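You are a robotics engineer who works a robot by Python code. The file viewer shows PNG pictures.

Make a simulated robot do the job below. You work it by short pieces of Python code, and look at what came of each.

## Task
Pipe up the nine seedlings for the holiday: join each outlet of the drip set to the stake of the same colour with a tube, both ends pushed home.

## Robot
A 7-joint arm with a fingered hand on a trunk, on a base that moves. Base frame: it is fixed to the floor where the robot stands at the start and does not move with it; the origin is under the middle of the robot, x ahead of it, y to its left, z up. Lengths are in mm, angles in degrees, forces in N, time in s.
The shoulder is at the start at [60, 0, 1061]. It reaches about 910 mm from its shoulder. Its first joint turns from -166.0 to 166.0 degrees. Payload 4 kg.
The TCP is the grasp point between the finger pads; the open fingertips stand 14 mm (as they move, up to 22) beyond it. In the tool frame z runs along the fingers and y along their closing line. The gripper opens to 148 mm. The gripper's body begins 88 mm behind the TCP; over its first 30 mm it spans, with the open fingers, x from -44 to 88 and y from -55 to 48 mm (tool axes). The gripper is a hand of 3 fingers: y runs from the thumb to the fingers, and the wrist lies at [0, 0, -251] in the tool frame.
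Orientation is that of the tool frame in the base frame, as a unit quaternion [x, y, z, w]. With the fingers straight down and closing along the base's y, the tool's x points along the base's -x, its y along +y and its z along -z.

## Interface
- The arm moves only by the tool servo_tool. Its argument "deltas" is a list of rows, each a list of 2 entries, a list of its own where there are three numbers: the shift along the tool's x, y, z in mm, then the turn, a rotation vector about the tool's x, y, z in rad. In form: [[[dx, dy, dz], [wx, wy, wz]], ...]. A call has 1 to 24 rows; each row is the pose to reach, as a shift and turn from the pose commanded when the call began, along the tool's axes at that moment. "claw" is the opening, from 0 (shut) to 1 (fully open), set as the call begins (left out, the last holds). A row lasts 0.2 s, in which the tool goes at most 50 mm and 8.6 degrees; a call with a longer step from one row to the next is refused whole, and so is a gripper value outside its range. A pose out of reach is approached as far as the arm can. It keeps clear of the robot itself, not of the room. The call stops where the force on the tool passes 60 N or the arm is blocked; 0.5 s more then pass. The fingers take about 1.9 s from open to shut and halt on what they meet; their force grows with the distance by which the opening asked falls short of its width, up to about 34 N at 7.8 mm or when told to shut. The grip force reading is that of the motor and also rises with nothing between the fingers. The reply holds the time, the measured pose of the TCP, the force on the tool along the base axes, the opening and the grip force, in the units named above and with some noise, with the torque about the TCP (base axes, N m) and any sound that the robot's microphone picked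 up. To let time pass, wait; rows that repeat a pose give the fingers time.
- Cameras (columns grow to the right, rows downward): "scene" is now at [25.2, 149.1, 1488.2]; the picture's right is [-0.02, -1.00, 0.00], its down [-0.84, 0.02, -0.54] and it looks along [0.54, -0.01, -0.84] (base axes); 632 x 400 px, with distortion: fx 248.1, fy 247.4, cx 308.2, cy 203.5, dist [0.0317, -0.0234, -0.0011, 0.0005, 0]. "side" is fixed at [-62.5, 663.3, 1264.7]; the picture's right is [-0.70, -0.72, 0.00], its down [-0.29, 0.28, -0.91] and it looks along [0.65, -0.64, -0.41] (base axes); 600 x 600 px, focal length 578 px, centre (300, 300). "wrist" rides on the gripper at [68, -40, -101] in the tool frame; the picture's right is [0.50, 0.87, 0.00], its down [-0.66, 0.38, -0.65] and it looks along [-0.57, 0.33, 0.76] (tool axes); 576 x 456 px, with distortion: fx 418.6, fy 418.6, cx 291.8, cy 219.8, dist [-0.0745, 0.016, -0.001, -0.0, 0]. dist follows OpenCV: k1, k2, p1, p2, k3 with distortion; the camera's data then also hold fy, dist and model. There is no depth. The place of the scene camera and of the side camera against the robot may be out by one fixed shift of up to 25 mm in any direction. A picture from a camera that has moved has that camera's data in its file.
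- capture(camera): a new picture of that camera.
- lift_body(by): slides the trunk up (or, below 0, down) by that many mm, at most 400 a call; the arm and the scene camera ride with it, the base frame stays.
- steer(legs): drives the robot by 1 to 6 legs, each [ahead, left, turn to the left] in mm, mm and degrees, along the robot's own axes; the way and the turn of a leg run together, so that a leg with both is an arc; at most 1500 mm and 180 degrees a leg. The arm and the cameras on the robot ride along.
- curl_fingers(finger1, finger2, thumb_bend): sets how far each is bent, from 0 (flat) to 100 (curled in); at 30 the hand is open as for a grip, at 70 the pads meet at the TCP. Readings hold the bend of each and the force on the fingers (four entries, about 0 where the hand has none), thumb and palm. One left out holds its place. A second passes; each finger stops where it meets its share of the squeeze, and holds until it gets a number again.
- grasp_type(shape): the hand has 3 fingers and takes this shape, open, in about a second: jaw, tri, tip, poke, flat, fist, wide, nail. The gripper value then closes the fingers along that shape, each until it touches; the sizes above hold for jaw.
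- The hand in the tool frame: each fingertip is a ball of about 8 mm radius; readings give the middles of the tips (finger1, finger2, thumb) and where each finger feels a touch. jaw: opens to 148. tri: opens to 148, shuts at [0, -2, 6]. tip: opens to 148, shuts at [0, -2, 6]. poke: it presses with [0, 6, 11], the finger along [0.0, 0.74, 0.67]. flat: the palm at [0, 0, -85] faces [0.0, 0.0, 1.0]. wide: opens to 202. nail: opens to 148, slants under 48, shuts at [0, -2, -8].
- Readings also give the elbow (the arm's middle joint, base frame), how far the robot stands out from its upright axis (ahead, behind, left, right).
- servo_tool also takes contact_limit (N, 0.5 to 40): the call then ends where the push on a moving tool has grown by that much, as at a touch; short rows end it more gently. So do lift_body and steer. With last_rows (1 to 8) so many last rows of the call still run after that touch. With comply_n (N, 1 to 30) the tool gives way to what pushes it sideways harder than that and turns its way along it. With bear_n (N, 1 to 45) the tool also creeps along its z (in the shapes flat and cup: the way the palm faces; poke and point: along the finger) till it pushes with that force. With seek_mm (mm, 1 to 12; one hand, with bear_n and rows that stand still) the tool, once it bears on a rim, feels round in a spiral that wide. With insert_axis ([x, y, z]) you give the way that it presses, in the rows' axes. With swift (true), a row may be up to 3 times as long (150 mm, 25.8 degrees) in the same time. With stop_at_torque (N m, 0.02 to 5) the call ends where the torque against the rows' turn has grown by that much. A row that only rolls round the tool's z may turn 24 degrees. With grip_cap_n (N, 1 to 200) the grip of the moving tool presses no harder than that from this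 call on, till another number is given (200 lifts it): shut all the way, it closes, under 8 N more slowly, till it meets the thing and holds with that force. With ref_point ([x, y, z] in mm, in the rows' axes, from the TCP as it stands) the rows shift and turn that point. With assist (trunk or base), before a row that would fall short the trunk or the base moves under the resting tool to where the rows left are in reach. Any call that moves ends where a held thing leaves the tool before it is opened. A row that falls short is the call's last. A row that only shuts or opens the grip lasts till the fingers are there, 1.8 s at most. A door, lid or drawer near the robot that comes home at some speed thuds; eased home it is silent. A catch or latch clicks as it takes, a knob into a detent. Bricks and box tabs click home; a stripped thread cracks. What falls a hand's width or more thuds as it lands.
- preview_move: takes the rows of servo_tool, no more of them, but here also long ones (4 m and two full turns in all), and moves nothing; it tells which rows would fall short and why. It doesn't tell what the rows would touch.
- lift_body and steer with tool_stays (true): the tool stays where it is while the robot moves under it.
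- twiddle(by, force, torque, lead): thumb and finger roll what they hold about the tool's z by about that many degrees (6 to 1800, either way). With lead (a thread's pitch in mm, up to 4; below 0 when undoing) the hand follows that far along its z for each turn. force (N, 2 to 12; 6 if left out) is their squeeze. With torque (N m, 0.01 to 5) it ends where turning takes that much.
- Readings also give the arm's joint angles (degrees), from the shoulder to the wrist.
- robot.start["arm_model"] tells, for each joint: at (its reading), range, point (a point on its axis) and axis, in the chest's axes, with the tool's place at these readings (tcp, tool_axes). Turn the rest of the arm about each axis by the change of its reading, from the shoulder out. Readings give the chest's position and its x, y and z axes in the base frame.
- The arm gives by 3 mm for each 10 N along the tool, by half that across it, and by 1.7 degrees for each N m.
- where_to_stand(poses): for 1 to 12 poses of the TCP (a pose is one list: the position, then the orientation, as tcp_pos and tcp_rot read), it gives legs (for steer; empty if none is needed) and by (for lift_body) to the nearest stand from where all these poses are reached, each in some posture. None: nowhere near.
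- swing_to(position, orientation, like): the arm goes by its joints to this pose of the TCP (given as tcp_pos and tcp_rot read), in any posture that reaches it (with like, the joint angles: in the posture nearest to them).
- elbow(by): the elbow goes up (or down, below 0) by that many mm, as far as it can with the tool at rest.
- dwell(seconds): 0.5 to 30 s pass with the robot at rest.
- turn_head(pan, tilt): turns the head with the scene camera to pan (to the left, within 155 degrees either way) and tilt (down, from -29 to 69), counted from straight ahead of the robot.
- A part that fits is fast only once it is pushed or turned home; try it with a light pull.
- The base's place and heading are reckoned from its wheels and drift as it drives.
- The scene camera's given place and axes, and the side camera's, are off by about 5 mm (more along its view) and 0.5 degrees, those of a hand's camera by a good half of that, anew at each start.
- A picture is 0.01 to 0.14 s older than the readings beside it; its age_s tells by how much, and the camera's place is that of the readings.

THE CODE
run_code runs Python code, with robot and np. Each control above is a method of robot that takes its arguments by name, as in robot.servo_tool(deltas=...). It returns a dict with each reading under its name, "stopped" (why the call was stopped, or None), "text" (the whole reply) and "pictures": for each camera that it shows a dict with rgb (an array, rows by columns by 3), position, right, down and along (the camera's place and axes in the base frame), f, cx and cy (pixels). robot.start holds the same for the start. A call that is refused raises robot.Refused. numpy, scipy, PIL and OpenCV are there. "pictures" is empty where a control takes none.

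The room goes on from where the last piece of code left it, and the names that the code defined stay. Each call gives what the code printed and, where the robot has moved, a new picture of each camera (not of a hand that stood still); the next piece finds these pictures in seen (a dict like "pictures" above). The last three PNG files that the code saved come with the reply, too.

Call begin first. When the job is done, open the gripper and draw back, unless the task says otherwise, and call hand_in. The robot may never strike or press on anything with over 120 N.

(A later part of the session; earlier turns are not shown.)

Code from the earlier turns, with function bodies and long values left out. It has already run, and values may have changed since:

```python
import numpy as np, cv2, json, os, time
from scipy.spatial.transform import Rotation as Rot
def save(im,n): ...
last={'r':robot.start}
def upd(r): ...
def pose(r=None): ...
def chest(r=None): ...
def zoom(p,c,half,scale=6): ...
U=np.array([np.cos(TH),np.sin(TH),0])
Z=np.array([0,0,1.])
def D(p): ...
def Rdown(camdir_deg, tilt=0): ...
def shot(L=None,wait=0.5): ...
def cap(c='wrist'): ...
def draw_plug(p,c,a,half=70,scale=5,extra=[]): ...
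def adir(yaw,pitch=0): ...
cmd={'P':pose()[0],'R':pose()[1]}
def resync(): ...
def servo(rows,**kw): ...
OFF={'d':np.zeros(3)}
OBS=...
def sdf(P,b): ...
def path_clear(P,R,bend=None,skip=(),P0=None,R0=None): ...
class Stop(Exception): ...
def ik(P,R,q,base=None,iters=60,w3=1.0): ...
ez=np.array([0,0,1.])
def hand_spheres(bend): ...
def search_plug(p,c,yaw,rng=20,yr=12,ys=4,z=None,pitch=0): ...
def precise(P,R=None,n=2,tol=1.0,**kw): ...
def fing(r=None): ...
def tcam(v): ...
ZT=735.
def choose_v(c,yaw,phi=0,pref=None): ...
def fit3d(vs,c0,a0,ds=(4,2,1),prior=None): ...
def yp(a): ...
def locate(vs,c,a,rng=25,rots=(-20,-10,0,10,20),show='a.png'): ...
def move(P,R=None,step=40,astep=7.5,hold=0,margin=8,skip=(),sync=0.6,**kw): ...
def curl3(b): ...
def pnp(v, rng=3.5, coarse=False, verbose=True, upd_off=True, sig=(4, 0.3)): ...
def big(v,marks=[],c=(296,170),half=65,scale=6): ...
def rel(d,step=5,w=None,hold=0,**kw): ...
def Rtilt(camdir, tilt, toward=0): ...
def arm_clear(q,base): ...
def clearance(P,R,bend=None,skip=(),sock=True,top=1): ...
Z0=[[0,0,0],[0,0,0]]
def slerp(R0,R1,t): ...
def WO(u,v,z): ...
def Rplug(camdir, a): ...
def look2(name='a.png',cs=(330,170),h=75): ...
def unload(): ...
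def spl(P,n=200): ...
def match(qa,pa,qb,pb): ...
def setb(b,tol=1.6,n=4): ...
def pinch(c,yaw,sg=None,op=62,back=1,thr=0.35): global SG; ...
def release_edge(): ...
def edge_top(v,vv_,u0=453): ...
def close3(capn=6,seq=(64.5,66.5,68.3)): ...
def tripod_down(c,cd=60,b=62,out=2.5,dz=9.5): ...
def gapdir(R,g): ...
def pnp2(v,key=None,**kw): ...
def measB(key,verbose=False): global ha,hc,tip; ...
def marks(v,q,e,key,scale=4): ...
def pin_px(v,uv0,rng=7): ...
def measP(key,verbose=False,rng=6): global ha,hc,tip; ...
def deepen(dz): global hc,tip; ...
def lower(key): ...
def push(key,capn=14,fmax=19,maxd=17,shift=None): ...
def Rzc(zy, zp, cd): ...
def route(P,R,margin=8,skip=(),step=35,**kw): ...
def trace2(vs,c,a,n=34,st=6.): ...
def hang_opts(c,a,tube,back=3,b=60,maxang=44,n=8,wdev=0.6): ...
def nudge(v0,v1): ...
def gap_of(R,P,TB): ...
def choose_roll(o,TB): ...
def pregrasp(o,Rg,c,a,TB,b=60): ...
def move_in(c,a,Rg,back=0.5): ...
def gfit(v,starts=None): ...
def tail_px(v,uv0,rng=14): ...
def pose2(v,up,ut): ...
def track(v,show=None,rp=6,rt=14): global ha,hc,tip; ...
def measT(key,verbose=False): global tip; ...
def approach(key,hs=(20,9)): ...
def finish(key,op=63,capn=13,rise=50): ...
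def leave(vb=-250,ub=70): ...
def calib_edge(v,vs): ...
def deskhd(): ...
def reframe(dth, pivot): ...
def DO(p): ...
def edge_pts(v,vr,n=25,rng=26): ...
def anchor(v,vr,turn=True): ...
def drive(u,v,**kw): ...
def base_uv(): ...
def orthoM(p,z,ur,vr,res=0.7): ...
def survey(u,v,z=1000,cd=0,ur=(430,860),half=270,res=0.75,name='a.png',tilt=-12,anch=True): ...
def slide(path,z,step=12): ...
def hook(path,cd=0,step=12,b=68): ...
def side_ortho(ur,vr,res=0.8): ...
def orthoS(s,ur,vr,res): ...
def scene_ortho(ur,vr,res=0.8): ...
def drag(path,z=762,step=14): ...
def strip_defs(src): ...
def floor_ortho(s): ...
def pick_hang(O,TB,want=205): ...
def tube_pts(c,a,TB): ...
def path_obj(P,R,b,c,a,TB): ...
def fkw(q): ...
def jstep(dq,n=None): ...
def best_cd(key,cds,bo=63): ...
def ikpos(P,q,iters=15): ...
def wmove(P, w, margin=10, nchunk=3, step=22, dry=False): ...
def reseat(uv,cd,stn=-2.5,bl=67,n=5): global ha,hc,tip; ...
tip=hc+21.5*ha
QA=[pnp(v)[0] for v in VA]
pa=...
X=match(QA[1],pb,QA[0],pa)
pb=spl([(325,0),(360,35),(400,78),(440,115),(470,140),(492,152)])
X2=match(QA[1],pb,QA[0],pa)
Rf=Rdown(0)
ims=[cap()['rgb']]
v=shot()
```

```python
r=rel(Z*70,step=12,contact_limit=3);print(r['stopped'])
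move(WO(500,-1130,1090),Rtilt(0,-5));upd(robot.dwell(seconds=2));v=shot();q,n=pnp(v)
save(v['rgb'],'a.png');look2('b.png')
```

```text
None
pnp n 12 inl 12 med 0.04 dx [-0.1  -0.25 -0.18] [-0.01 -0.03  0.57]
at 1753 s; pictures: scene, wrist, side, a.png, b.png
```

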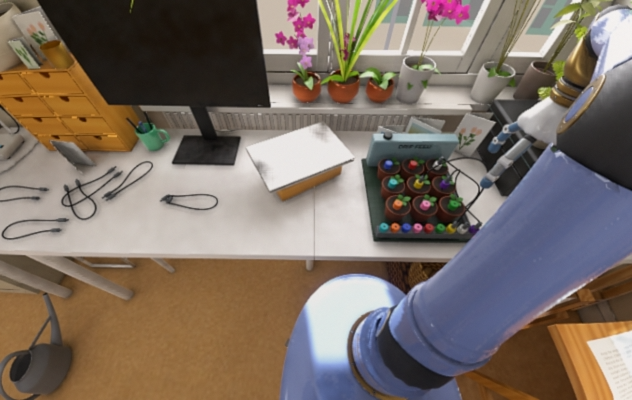

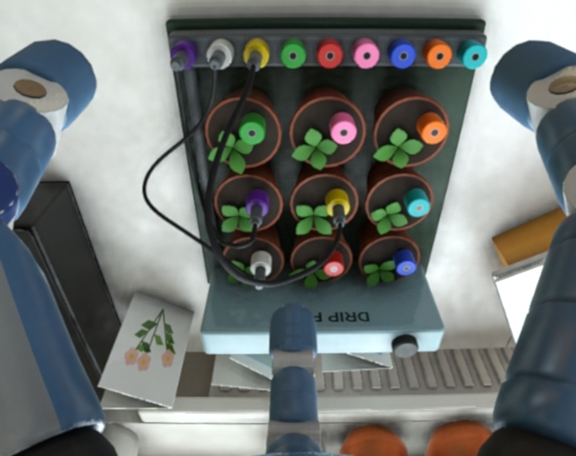

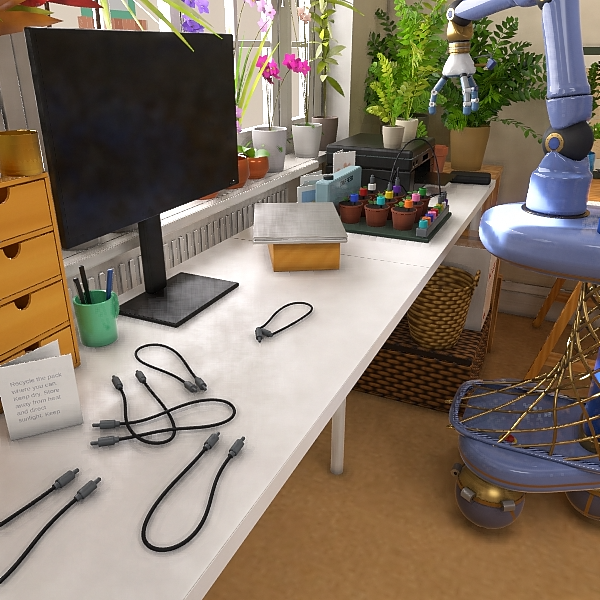

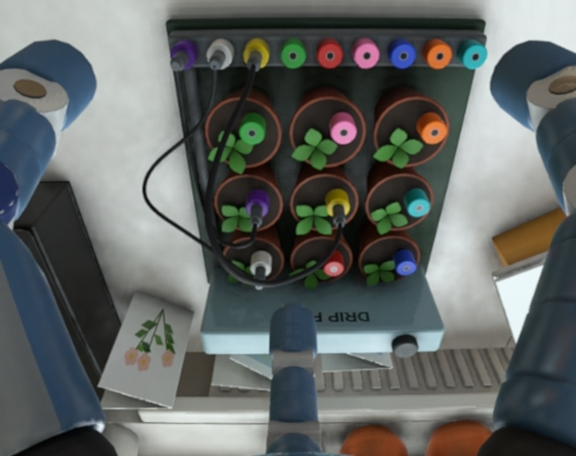

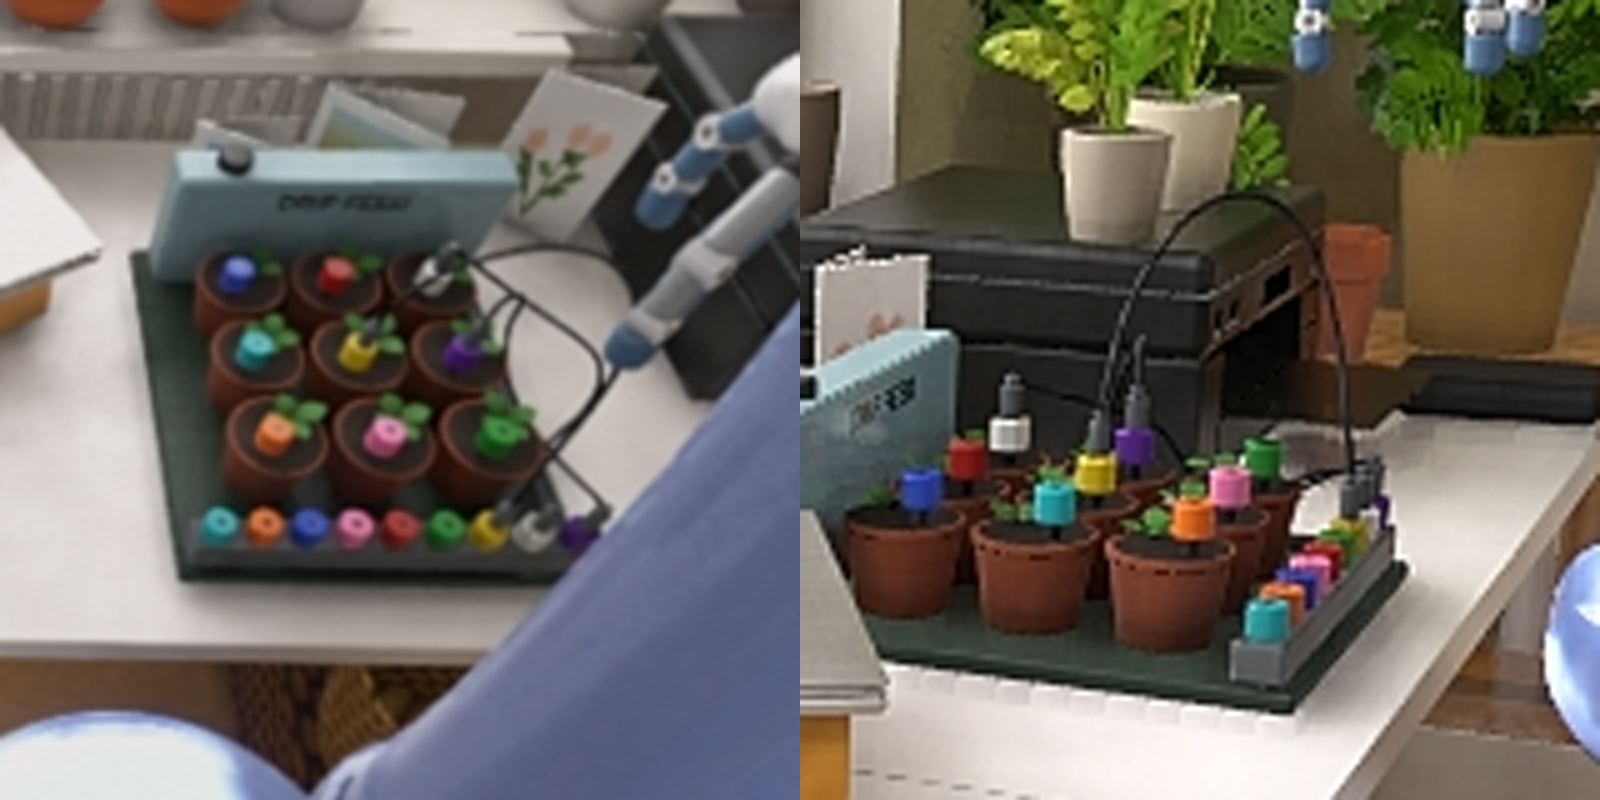

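```python
move(WO(520,-930,1090),Rdown(0));drive(40,base_uv()[1]);drive(20,-300);print(base_uv())
v=survey(490,-180,z=1000,ur=(430,880),half=290)
```

```text
base [  54.28 -865.89] 18.6 None
base [  39.18 -289.08] 18.0 None
[  24.38 -297.75]
edge du 14.6 dth -0.63 inl 19 19
at 1762 s; pictures: scene, wrist, side, a.png
```

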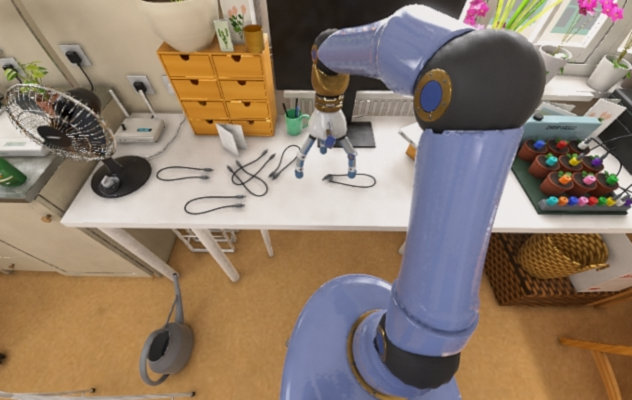

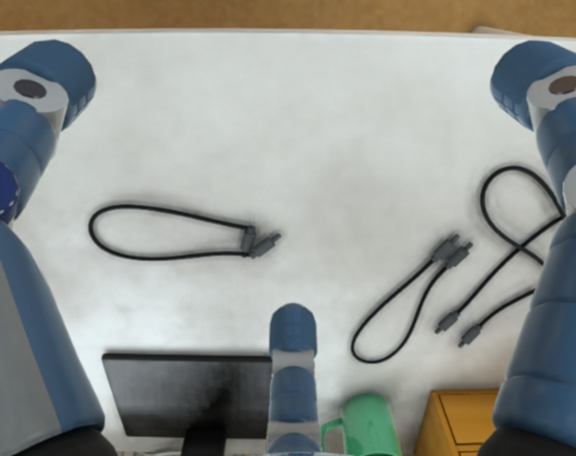

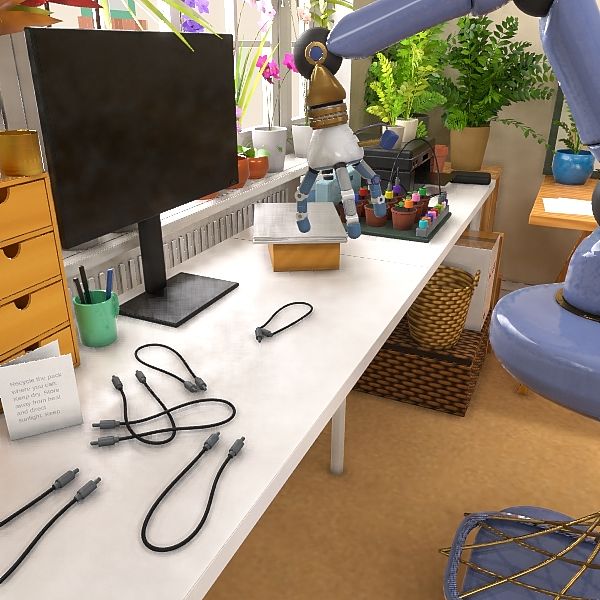

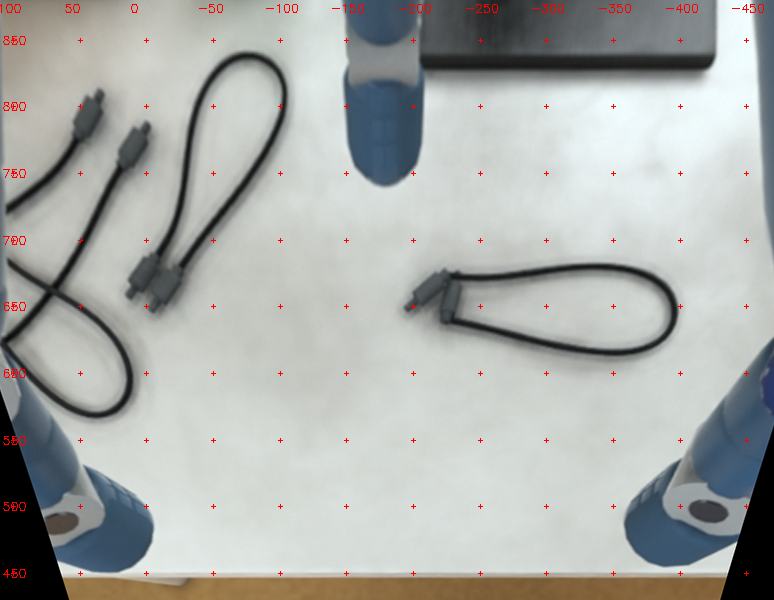

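```python
hook([(650,-290),(635,-275),(590,-262)],b=70)
setb([35]*3);v=survey(500,-250,z=930,ur=(430,760),half=200,res=0.6)
```

```text
touch z 750.8
edge du -1.8 dth 0.06 inl 12 15
at 1781 s; pictures: scene, wrist, side, a.png
```

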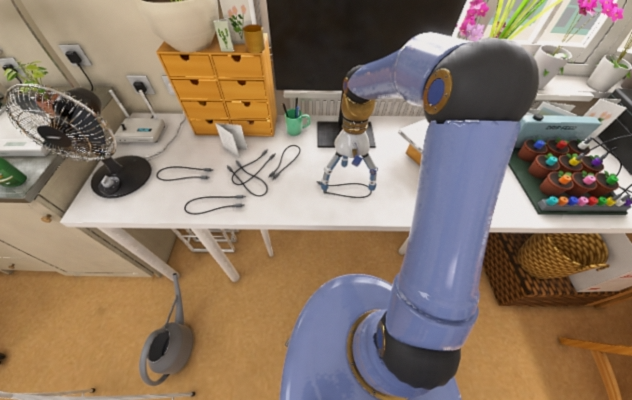

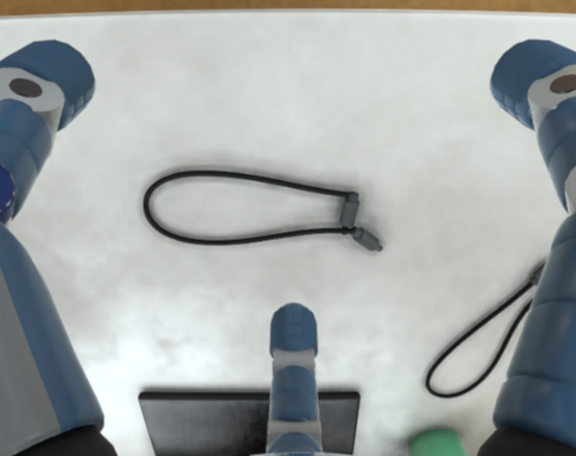

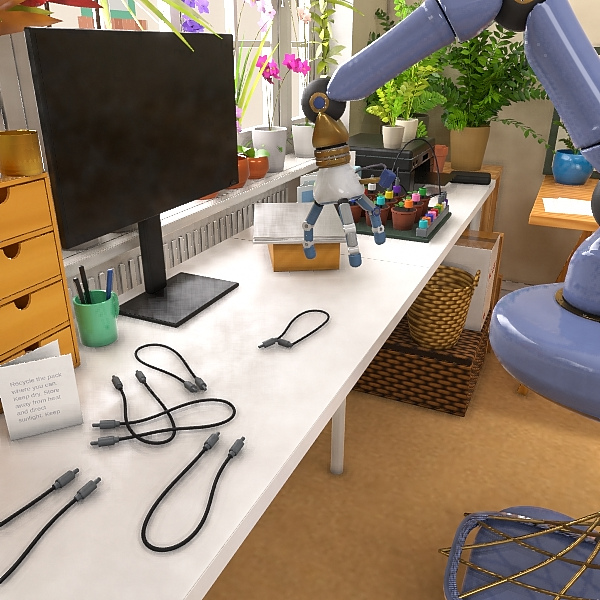

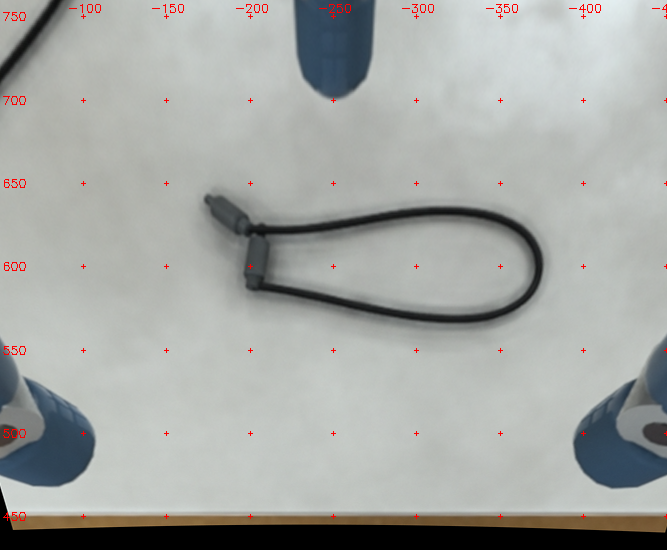

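```python
fA=search_plug(v,WO(604,-204,741),-8,rng=6);print(DO(fA[0]),fA[1:]);print(base_uv())
for c_,y_ in ((fA[0],fA[1]),(WO(410,-315,741),165)):
    for x in choose_v(c_,y_):
        if x[0]==2: print(x)
save(zoom(v,(355,220),45,8),'a.png')
```

```text
[ 602.47 -204.33  741.  ] (np.float64(-9.356501823916027), np.float64(0.0), np.float64(0.5316697359085083))
[  12.83 -302.44]
(2, 1, 111, 111, (188.3, 'monbase', 'f2_0'), array([   8.,   60.,   30.,   82.,  -35.,   48., -138.]), np.float64(0.0))
(2, -1, 70, -69, (203.9, 'monbase', 'f0_0'), array([-12.,  53.,  -2.,  86.,   2.,  41.,  19.]), np.float64(0.0))
(2, 1, 76, -75, (300.2, 'laptop', 'f1_0'), array([ -1.,  34.,  -2., 133.,   5.,  13.,   8.]), np.float64(0.0))
(2, -1, 106, 105, (247.1, 'laptop', 'cam'), array([  26.,   39.,   26.,  130.,  -49.,   22., -123.]), np.float64(0.0))
at 1781 s; pictures: a.png
```

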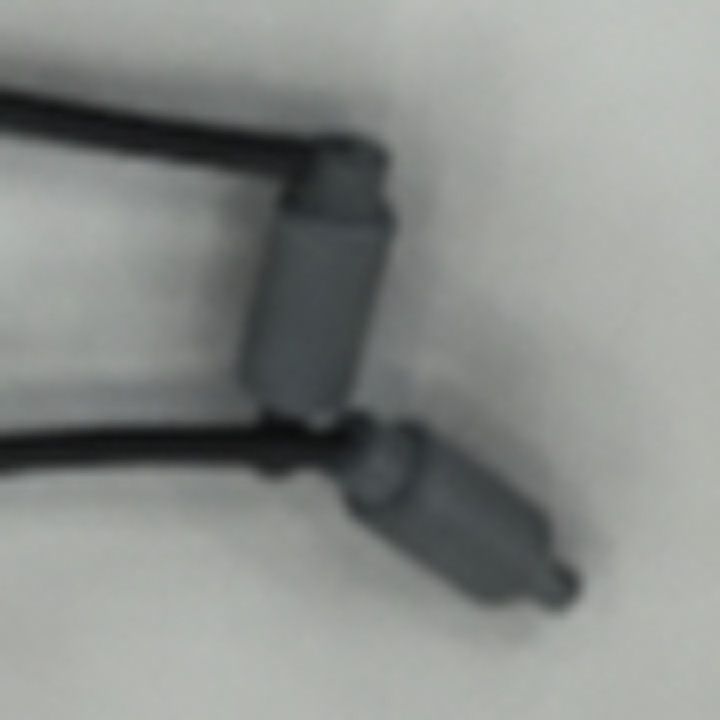

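```python
c,yaw,R=pinch(fA[0],fA[1],sg=-1,op=62.5)
drag([(580,-200,30),(535,-205,90),(480,-250,135),(440,-300,160),(412,-315,168)],z=757,step=18)
fing();print(last['r']['joint angles'])
save(np.hstack([side_ortho((380,700),(-450,-130),0.6),scene_ortho((380,700),(-450,-130),0.6)]),'b.png')
```

```text
plug [ 632.7  -191.09  741.  ] [-10.28   0.     0.37] shift [ 1.   -0.22  0.  ]
touch dz -0.6
  bend [74.0, 60.0, 100.0] tips [[0.5, 1.3, -0.4], [-22.2, 11.6, 8.9], [0.0, 26.5, -42.2]] touch [[-4.1, 3.1, 8.0], [-16.9, 8.2, 8.1], None] ff [2.3, 2.3, 0.0, 0.0, 0.1, 0.0] F [0.5, -0.6, 0.4] gf 2.6
  bend [74.0, 60.0, 100.0] tips [[1.4, 1.9, 0.1], [-22.2, 11.6, 8.9], [0.0, 26.5, -42.2]] touch [[-4.2, 3.0, 7.6], [-16.4, 8.1, 8.4], None] ff [2.3, 2.3, 0.1, 0.0, 0.0, 0.1] F [-0.2, 0.6, 0.6] gf 2.3
[31.4, 40.1, 33.1, 128.8, -53.2, 26.0, -122.4]
at 1808 s; pictures: scene, wrist, side, a.png, b.png
```

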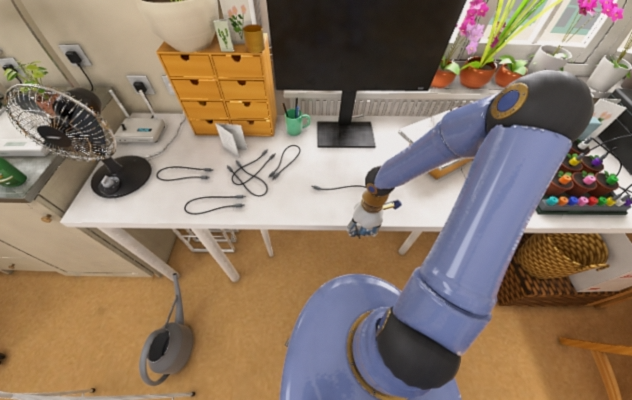

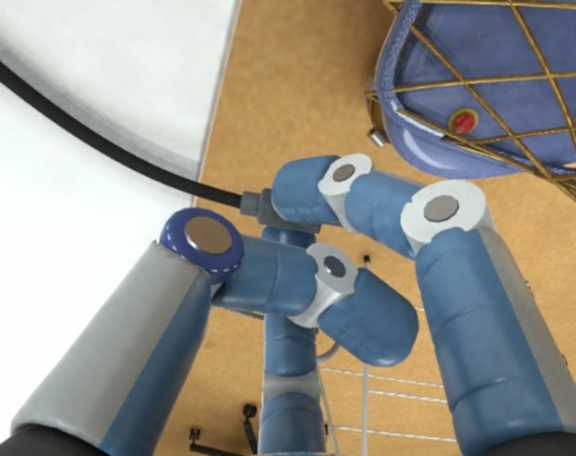

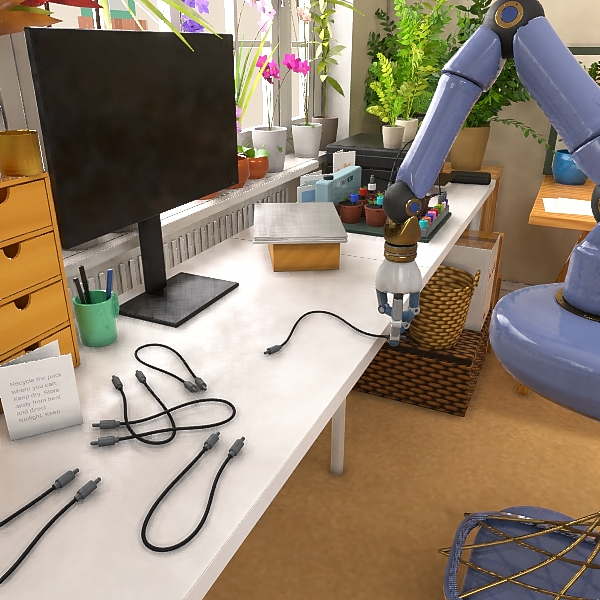

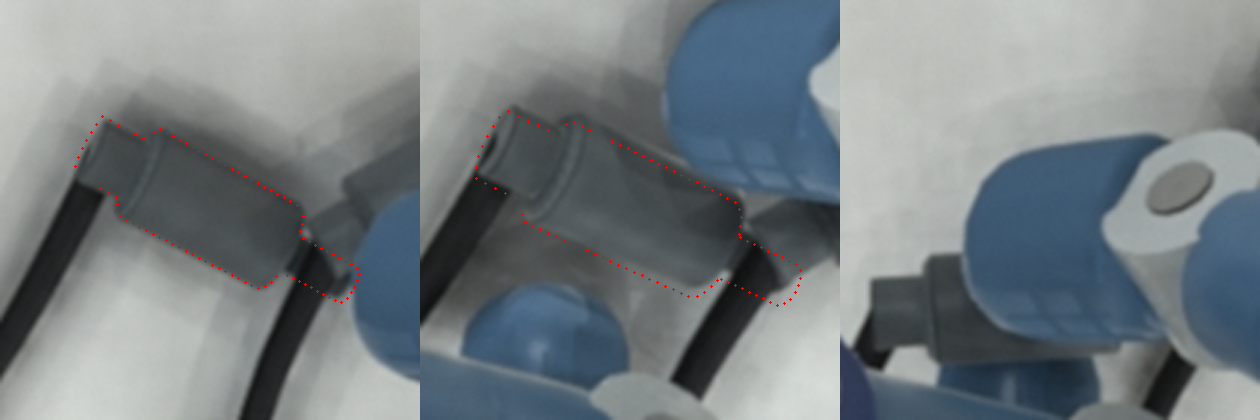

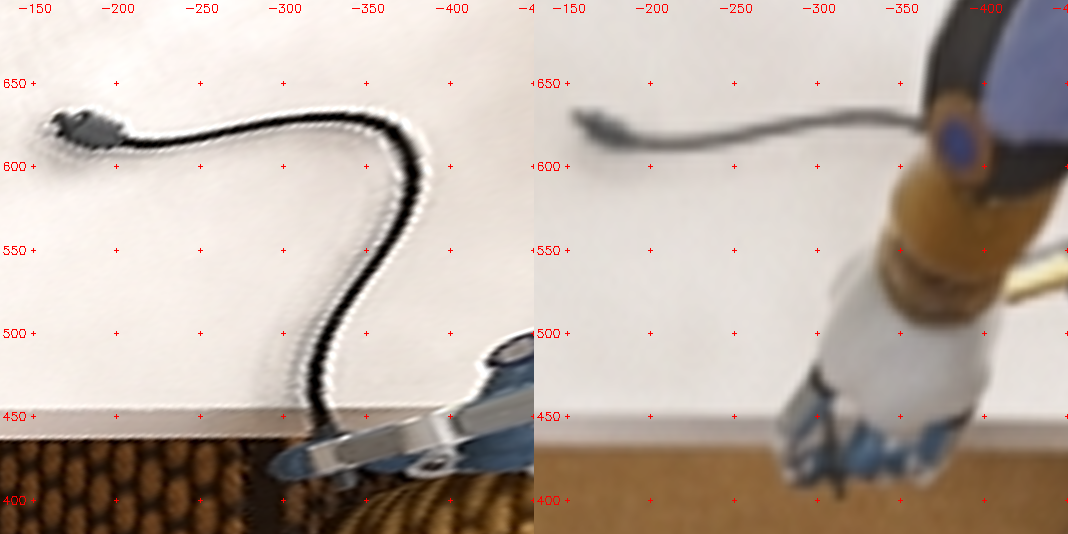

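```python
drag([(410,-305,150)],z=750,step=8)
im0=cap()['rgb']
release_edge()
move(WO(415,-300,800),Rdown(60));va=shot()
save(np.hstack([im0,va['rgb']]),'a.png')
save(np.hstack([side_ortho((380,700),(-450,-130),0.6),scene_ortho((380,700),(-450,-130),0.6)]),'b.png')
```

```text
at 1826 s; pictures: scene, wrist, side, a.png, b.png
```

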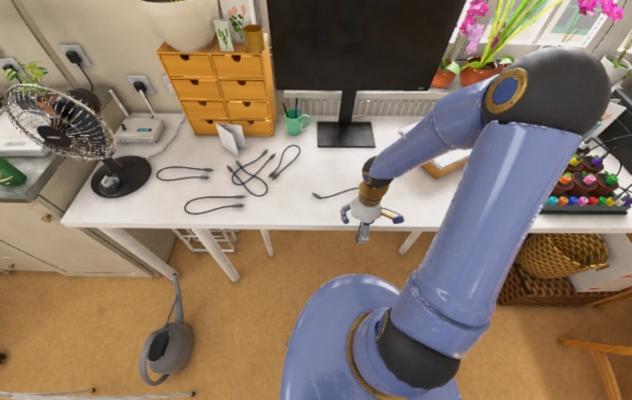

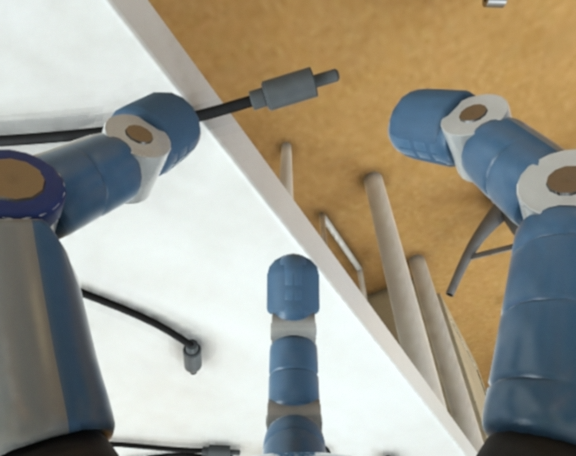

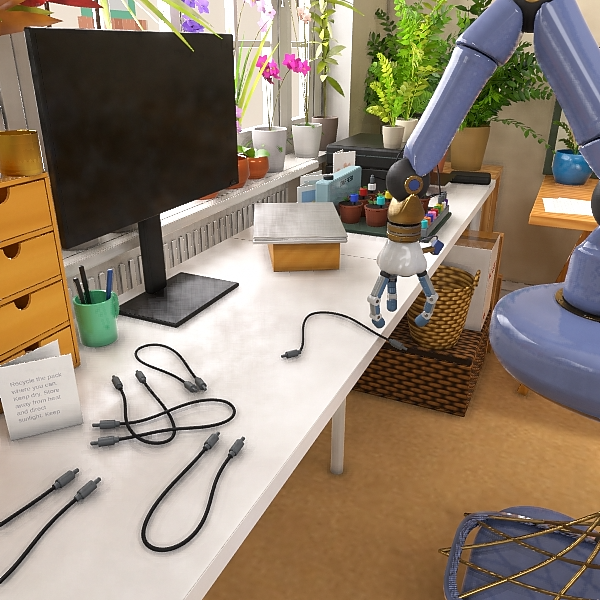

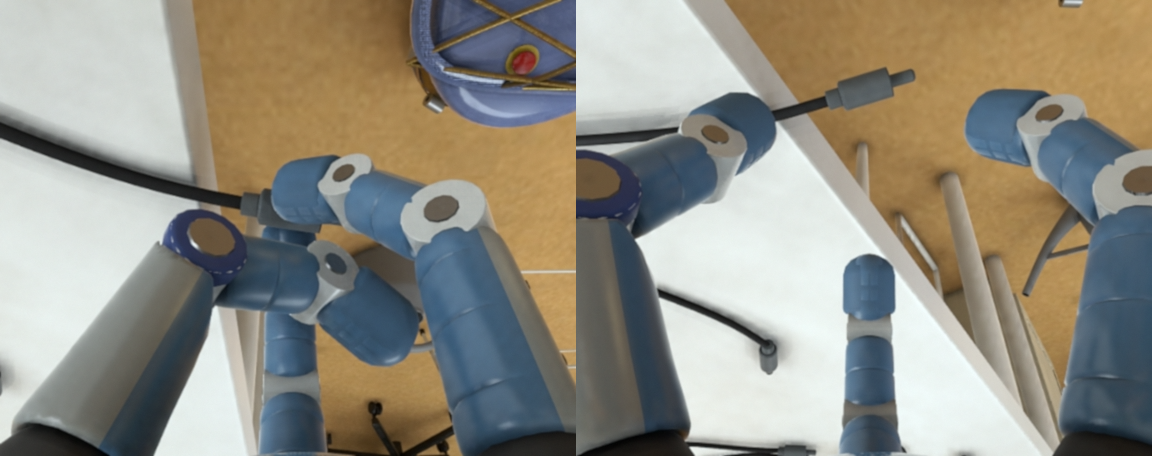

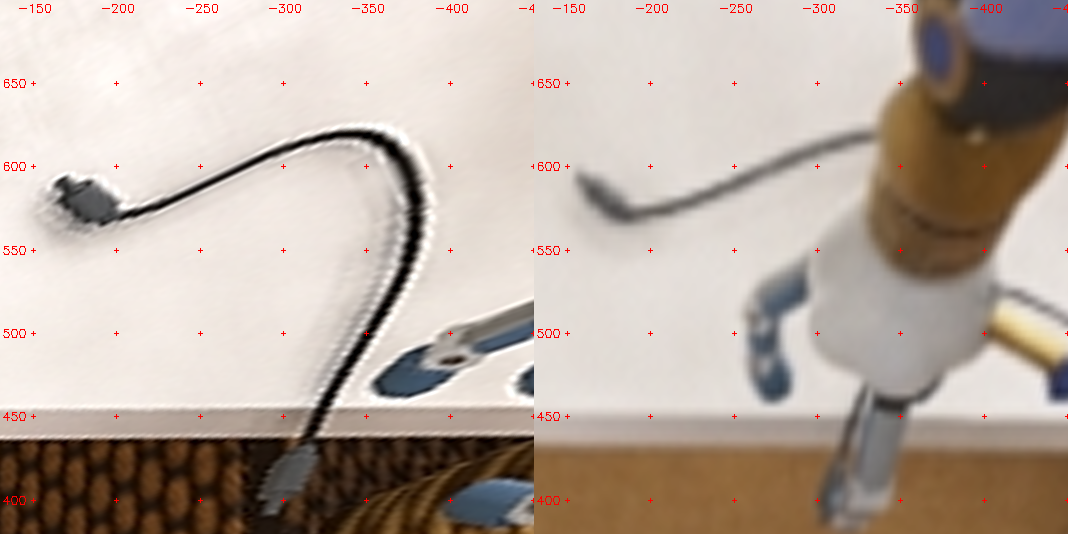

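```python
move(WO(420,-310,790),Rdown(130));vb=shot()
c,a,s=locate([va,vb],WO(410,-300,735),adir(155,-8),rng=25)
def edge_chk(v,vs_):
    E=edge_pts(v,vs_);print('edge',E.T.round(1) if len(E) else None)
edge_chk(va,(-330,-150));print(DO(c),yp(a))
def edge_opts(c,a,back=1,b=61,maxang=50,n=8,wdev=0.8,clmax=5):
    out=[];S,N=hand_spheres([b]*3);S=np.vstack([S,[[0,0,-225,50]]]);X=c-a*back
    tube=np.array([c-a*s for s in np.arange(18,60,5.)]);tube[:,2]=np.minimum(tube[:,2],ZT+5)
    ya,pa_=yp(a)
    for dy in range(-24,25,6):
        for pit in range(-24,-62,-3):
            z=adir(ya+dy,pit);dev=np.degrees(np.arccos(z@a))
            if dev>maxang: continue
            for ro in range(-24,25,8):
                R=Rtilt(ya+dy-120+ro,90+pit,ya+dy);P=X-R.apply(6*ez)
                Xs=P+R.apply(S[:,:3]);cl=(sdf(D(Xs-OFF['d']),OBS['desk'])-S[:,3]).min()
                ct=(np.linalg.norm(Xs[:,None]-tube[None],axis=2)-S[:,3:4]).min()-2
                out.append((min(cl,clmax)*3+min(ct,4)-wdev*dev,round(float(cl),1),round(float(ct),1),round(dev),dy,pit,P,R,ro))
    out.sort(key=lambda t:-t[0]);return out[:n]
for b in (60,62):
    O=edge_opts(c,a,b=b)
    for o in O[:4]: print(b,o[1:6],o[8],np.round(o[7].inv().apply(a),2))
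```

```text
locate [0.92, 0.88] [array([-0.6, -1.2]), array([-0.8,  1. ])] -> [ 441.2  -294.05  733.11] [162.2 -13.1] 0.58
edge [[-300.  -292.5 -285.  -277.5 -270.  -262.5 -255.  -247.5 -240.  -232.5 -157.5 -150. ]
 [ 452.   451.8  452.   452.   452.   452.   452.   451.8  451.8  452.   452.   452. ]]
[ 411.98 -307.5   733.11] [162.2 -13.1]
60 (5.2, 13.7, 47, -6, -60) 16 [0.58 0.45 0.68]
60 (4.6, 15.3, 46, -18, -57) 24 [0.63 0.35 0.69]
60 (4.9, 11.8, 47, 6, -60) 8 [0.51 0.53 0.68]
60 (5.4, 15.2, 49, -18, -60) 24 [0.65 0.38 0.66]
62 (4.6, 11.2, 44, -6, -57) 16 [0.55 0.42 0.72]
62 (5.9, 12.4, 46, -18, -57) 24 [0.63 0.35 0.69]
62 (6.0, 9.2, 47, 6, -60) 8 [0.51 0.53 0.68]
62 (6.4, 10.8, 47, -6, -60) 16 [0.58 0.45 0.68]
at 1829 s; pictures: scene, wrist, side, a.png
```

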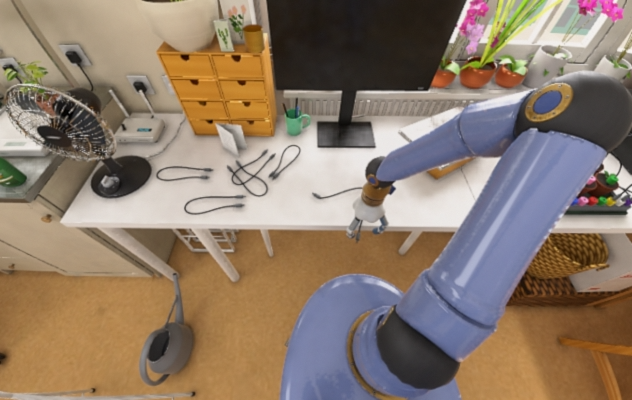

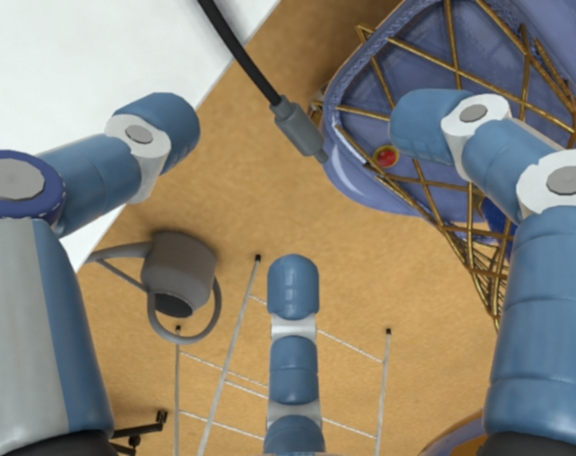

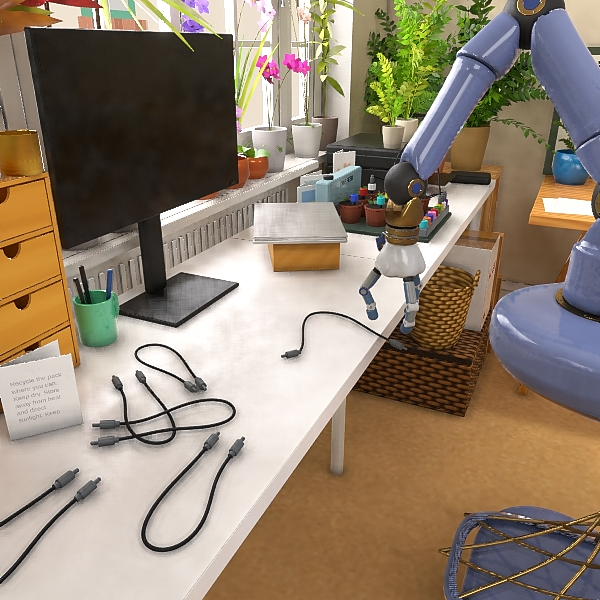

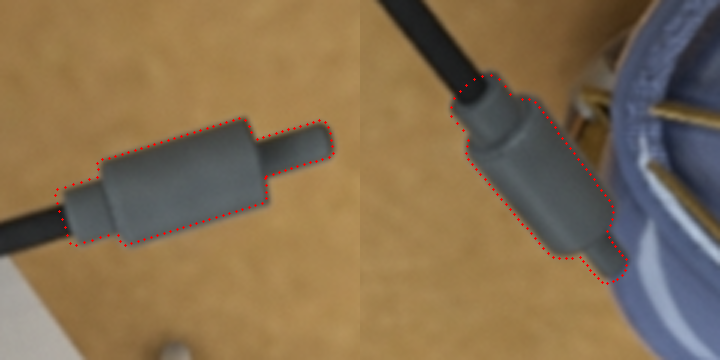

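```python
OFF['d']=OFF['d']+U*1.0
O=edge_opts(c,a,b=62,back=1.5,clmax=4);o=O[0];Rg=o[7];print(o[1:6],o[8],np.round(Rg.inv().apply(a),2))
q,e=ik(o[6],Rg,last['r']['joint angles']);print(q,e,arm_clear(q,chest()))
Pp=o[6]-Rg.apply(ez)*25+Z*15
route(Pp+Z*25,Rg,step=20);setb([61.5]*3);precise(Pp,Rg,step=10,margin=4);vc=shot()
c3,a3,s=fit3d([va,vb,vc],c,a,ds=(2,1));print(D(c3-c),yp(a3),s,last['r']['joint angles'])
save(draw_plug(vc,c3,a3,90,3),'a.png')
```

```text
(4.0, 10.5, 43, -24, -51) 24 [0.64 0.21 0.74]
[  27.51   57.82   18.31   98.33    2.81   60.28 -116.99] 1.669100556204346e-13 ((146, 'desk'), 205)
[-0.17  0.04  0.26] [161.7 -11.2] 0.5988511443138123 [38.3, 58.5, 32.6, 96.4, -9.2, 66.0, -106.6]
at 1834 s; pictures: scene, wrist, side, a.png
```

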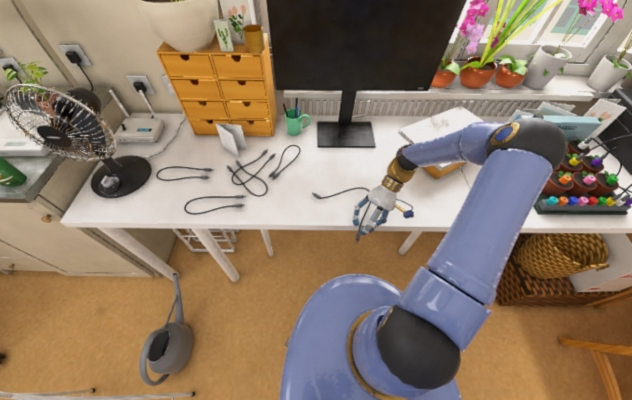

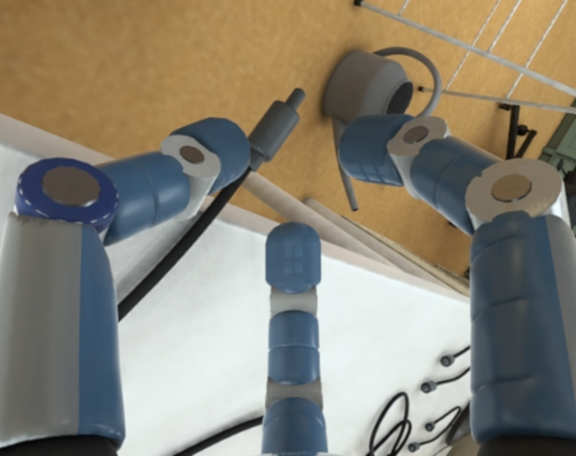

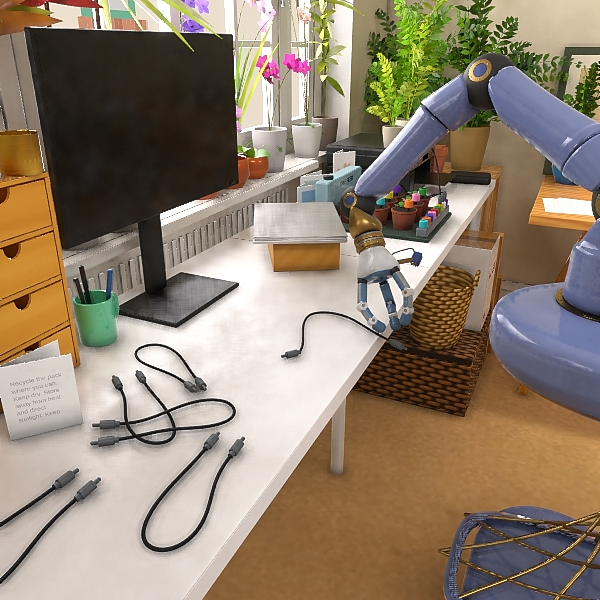

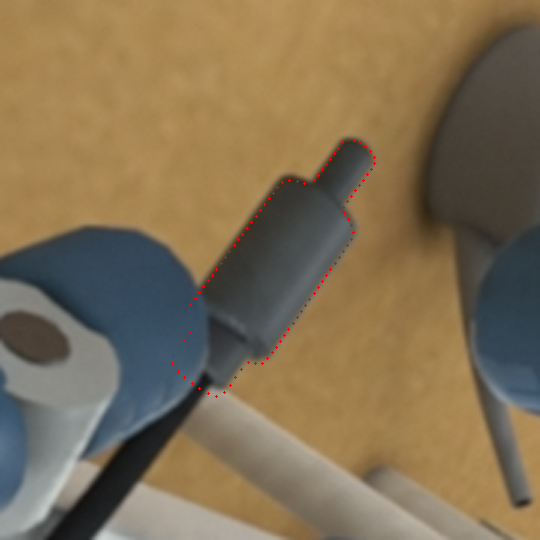

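```python
TBe=np.array([c3-a3*s for s in np.arange(18,70,4.)]);TBe[:,2]=np.minimum(TBe[:,2],ZT+5)
Pg=c3-a3*1.5-Rg.apply(6*ez);print(path_obj(Pg,Rg,61.5,c3,a3,TBe),path_clear(Pg,Rg))
if path_obj(Pg,Rg,61.5,c3,a3,TBe)<2: raise Stop('tube in way')
v,c4,a4=move_in(c3,a3,Rg,back=1.5);ims=[draw_plug(v,c4,a4,65,3)]
for b in (64.5,66,67.5):
    curl3(b);fing();ims.append(big(cap(),half=65,scale=3))
servo([Z0]*2,claw=0,grip_cap_n=4);servo([Z0]*2,claw=0,grip_cap_n=6);fing()
ST2=[(np.array([x*0.87,x*0.4,6+dz]),np.array(aa,float)) for dz,x in((0,0),(4,1.5)) for aa in ((0,0,1),(0.35,0.15,0.92),(0.55,0.2,0.81))]
v=shot();hc,ha,s=gfit(v,ST2);ims.append(big(v,half=65,scale=3));ims.append(draw_plug(tcam(v),hc,ha,65,3))
save(np.vstack([np.hstack(ims[:3]),np.hstack(ims[3:])]),'a.png')
```

```text
4.3 (3.4, 'desk', 'f1_2')
off [-2.8   1.37  2.63] axis [0.62 0.25 0.74] 0.68 stopped in row 13: the force on the tool changed by as much as was asked; the commanded pose now lies on the row's line, as far along as the tool got
off [-1.33 -1.07  2.05] axis [0.62 0.26 0.74] 0.67 stopped in row 3: the force on the tool changed by as much as was asked; the commanded pose now lies on the row's line, as far along as the tool got
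  bend [64.0, 64.0, 64.0] tips [[16.5, 8.8, 5.6], [-16.0, 9.4, 6.2], [0.1, -18.4, 5.8]] touch None ff [0.0, 0.1, 0.0, 0.0, 0.1, 0.0] F [0.0, 0.2, -0.2] gf 0.1
  bend [66.0, 66.0, 66.0] tips [[13.9, 8.0, 6.4], [-13.2, 7.7, 6.5], [-0.5, -16.1, 6.3]] touch None ff [0.1, 0.2, 0.0, 0.0, 0.2, 0.0] F [0.3, 0.1, 0.4] gf 0.7
  bend [68.0, 67.0, 67.0] tips [[10.9, 7.3, 6.0], [-11.9, 7.1, 6.0], [0.3, -14.5, 6.2]] touch [[6.5, 2.3, 9.8], [-9.4, 2.3, 5.0], [-1.3, -7.9, 5.4]] ff [1.6, 4.4, 0.0, 0.0, 4.3, 0.0] F [-0.3, 0.5, 0.7] gf 4.5
  bend [69.0, 67.0, 67.0] tips [[8.7, 6.3, 4.2], [-11.9, 7.1, 6.0], [0.3, -14.5, 6.2]] touch [[6.0, 2.7, 9.7], [-9.4, 2.5, 4.7], [-2.2, -8.5, 6.6]] ff [2.1, 4.0, 0.0, 0.0, 4.1, 0.0] F [-0.7, 0.7, 0.8] gf 4.6
hc [-0.67 -1.67  8.72] ha [0.42 0.23 0.88] tilt 28 s 0.4 stations [ 1.8 -5.8 -4.8] d [13.  12.9 12.2]
at 1850 s; pictures: scene, wrist, side, a.png
```

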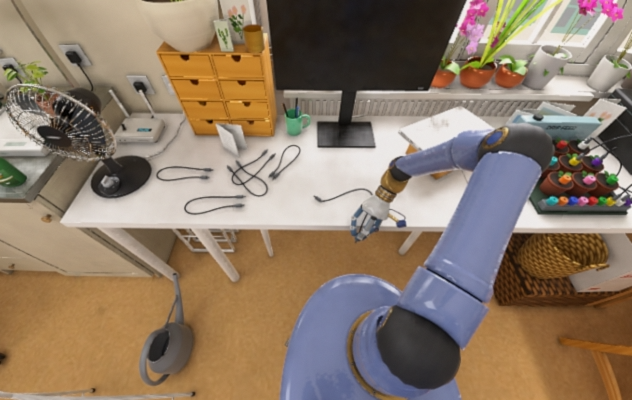

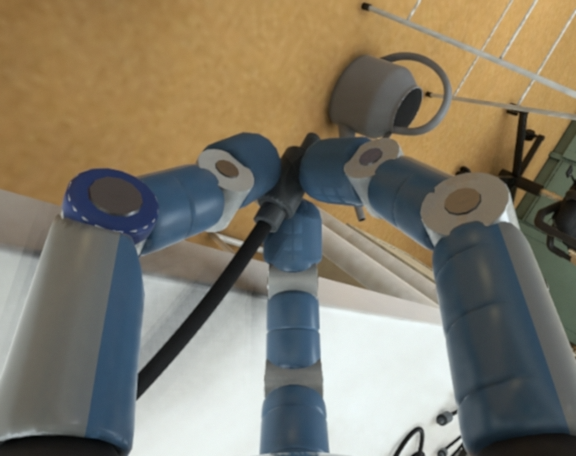

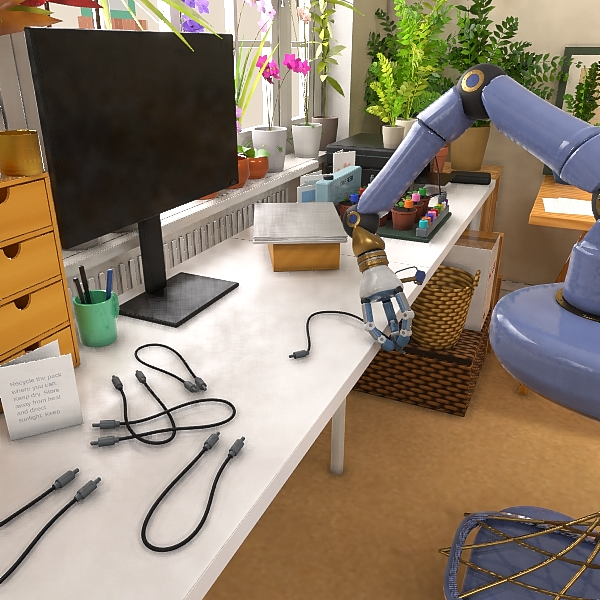

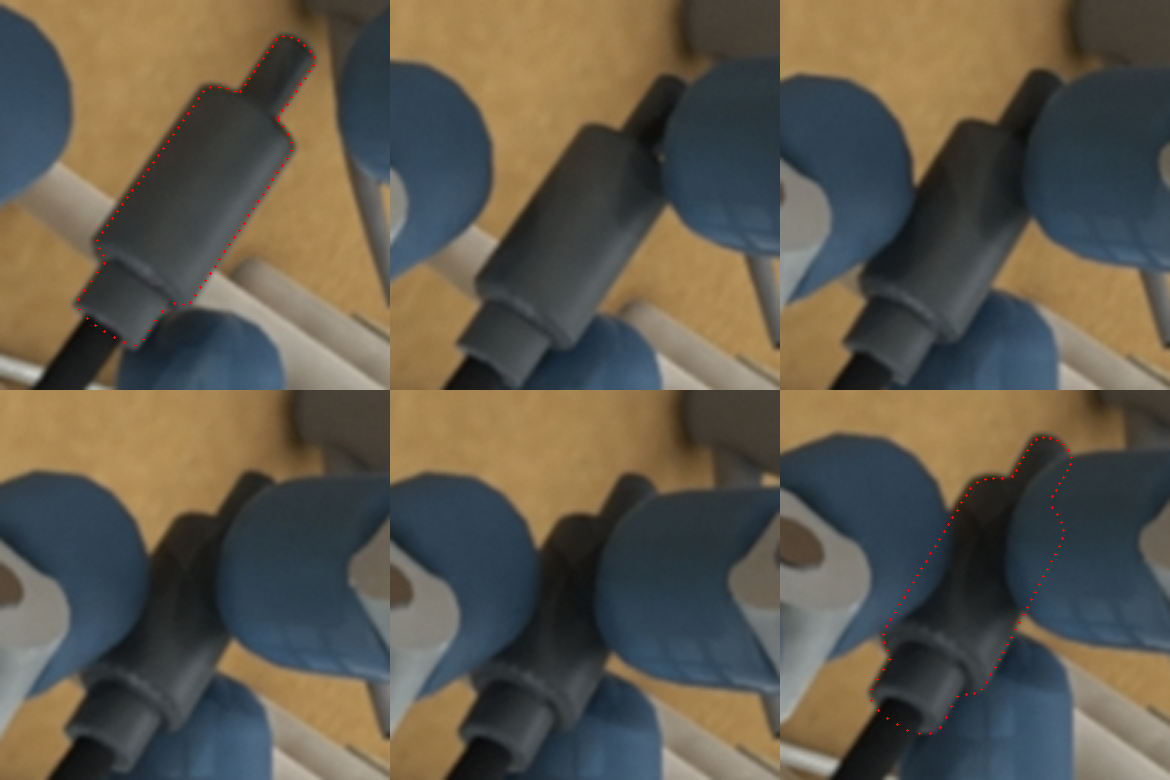

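```python
def reseat(uv,cd,stn=-2.5,bl=(66.6,67.3,67.3),n=5,over=0):
    global hc,ha,tip
    tip=hc+21.5*ha;T=np.array(last['r']['fingertips']);s0=float(((T-hc)@ha).mean());G0=hc+s0*ha;G1=np.array([0,0,6.])
    Rr=Rplug(cd,ha);X=WO(uv[0],uv[1],ZT);P=X-Rr.apply(tip);print('clear',clearance(P,Rr,top=2))
    route(P+Z*30,Rr,step=15);precise(P+Z*6,Rr,step=6,skip=['desk'])
    r=move(P-Z*5,Rr,step=1,contact_limit=1.5,skip=['desk']);print('touch',D(pose()[0]-P),bool(r['stopped']))
    Pm,Rm_=pose();X=Pm+Rm_.apply(tip);dP=cmd['P']-Pm;ims=[big(cap(),half=65,scale=3)]
    upd(robot.curl_fingers(finger1=bl[0],finger2=bl[1],thumb_bend=bl[2]));fing()
    for k in range(1,n+1):
        t=k/n;R=slerp(Rr,Rdown(cd),t) if not over else Rot.from_rotvec((Rdown(cd)*Rr.inv()).as_rotvec()*t*(1+over))*Rr;G=G0*(1-t)+G1*t;h=21.5-(s0*(1-t)+stn*t)
        Pn=X+Z*h-R.apply(G)+dP;rel(Pn-cmd['P'],w=(R*cmd['R'].inv()).as_rotvec(),step=2,hold=1)
        if k in(2,n): ims.append(big(cap(),half=65,scale=3));fing()
    curl3(67.8);servo([Z0]*2,claw=0,grip_cap_n=4);servo([Z0]*2,claw=0,grip_cap_n=6);fing()
    rel(Z*30,step=6);v=shot();hc,ha,s=gfit(v,ST2);tip=hc+21.5*ha;ims.append(draw_plug(tcam(v),hc,ha,65,3));save(np.hstack(ims),'a.png');return v
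rel(Z*35,step=8);route(WO(450,-300,800),Rplug(50,ha),step=15,skip=['desk']);v=shot();hc,ha,s=gfit(v,[(hc,ha)]);fing();print(last['r']['joint angles'])
v=reseat((480,-290),50,over=0.15)
```

```text
hc [ 0.43 -1.9   8.35] ha [0.36 0.15 0.92] tilt 23 s 0.52 stations [ 1.3 -5.7 -4.3] d [13.2 13.5 11.4]
  bend [69.0, 67.0, 67.0] tips [[9.9, 6.7, 4.7], [-10.8, 7.0, 5.1], [0.0, -13.8, 5.8]] touch [[5.4, 1.4, 7.6], [-7.7, 1.9, 5.2], [-1.5, -7.9, 5.3]] ff [1.3, 5.0, 0.0, 0.0, 5.2, 0.0] F [0.7, -0.2, -0.1] gf 4.3
[-32.5, 30.1, -29.1, 145.5, -14.2, -20.0, -85.0]
clear [(11.6, 'desk', 'f0_2'), (289.0, 'laptop', 'f2_0')]
touch [0.09 0.96 0.93] True
  bend [67.0, 66.0, 68.0] tips [[12.4, 8.0, 4.6], [-12.5, 7.3, 7.0], [0.0, -13.8, 5.8]] touch [[7.8, 5.5, 9.8], [-8.9, 2.9, 5.7], [-2.3, -7.0, 5.9]] ff [0.4, 1.0, 0.1, 0.1, 1.3, 0.1] F [-0.9, 1.2, 0.0] gf 1.7
  bend [67.0, 65.0, 68.0] tips [[12.8, 8.3, 5.2], [-12.5, 7.3, 7.0], [0.0, -13.8, 5.8]] touch [[8.1, 6.1, 9.9], [-9.0, 3.3, 6.3], [-2.9, -7.0, 5.6]] ff [0.7, 1.3, 0.0, 0.0, 1.2, 0.0] F [0.3, 0.6, -0.6] gf 1.8
  bend [67.0, 65.0, 68.0] tips [[12.8, 8.3, 5.2], [-12.5, 7.3, 7.0], [0.0, -13.8, 5.8]] touch [[7.5, 6.8, 9.9], [-8.5, 3.2, 5.7], [-3.5, -7.3, 6.3]] ff [0.5, 1.4, 0.1, 0.0, 1.4, 0.0] F [-0.1, 0.2, -0.8] gf 1.6
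  bend [68.0, 67.0, 66.0] tips [[10.0, 6.1, 6.5], [-11.7, 7.1, 5.6], [-0.5, -13.8, 6.7]] touch [[6.8, 4.1, 11.4], [-9.5, 2.8, 5.2], [-1.7, -7.8, 4.1]] ff [3.3, 4.1, 0.0, 0.0, 4.0, 0.2] F [-1.1, -0.2, 0.8] gf 4.3
hc [-0.85 -1.1   9.82] ha [0.45 0.3  0.84] tilt 33 s 0.49 stations [ 4.2 -6.  -6.2] d [12.7 12.9 11.5]
at 1877 s; pictures: scene, wrist, side, a.png
```

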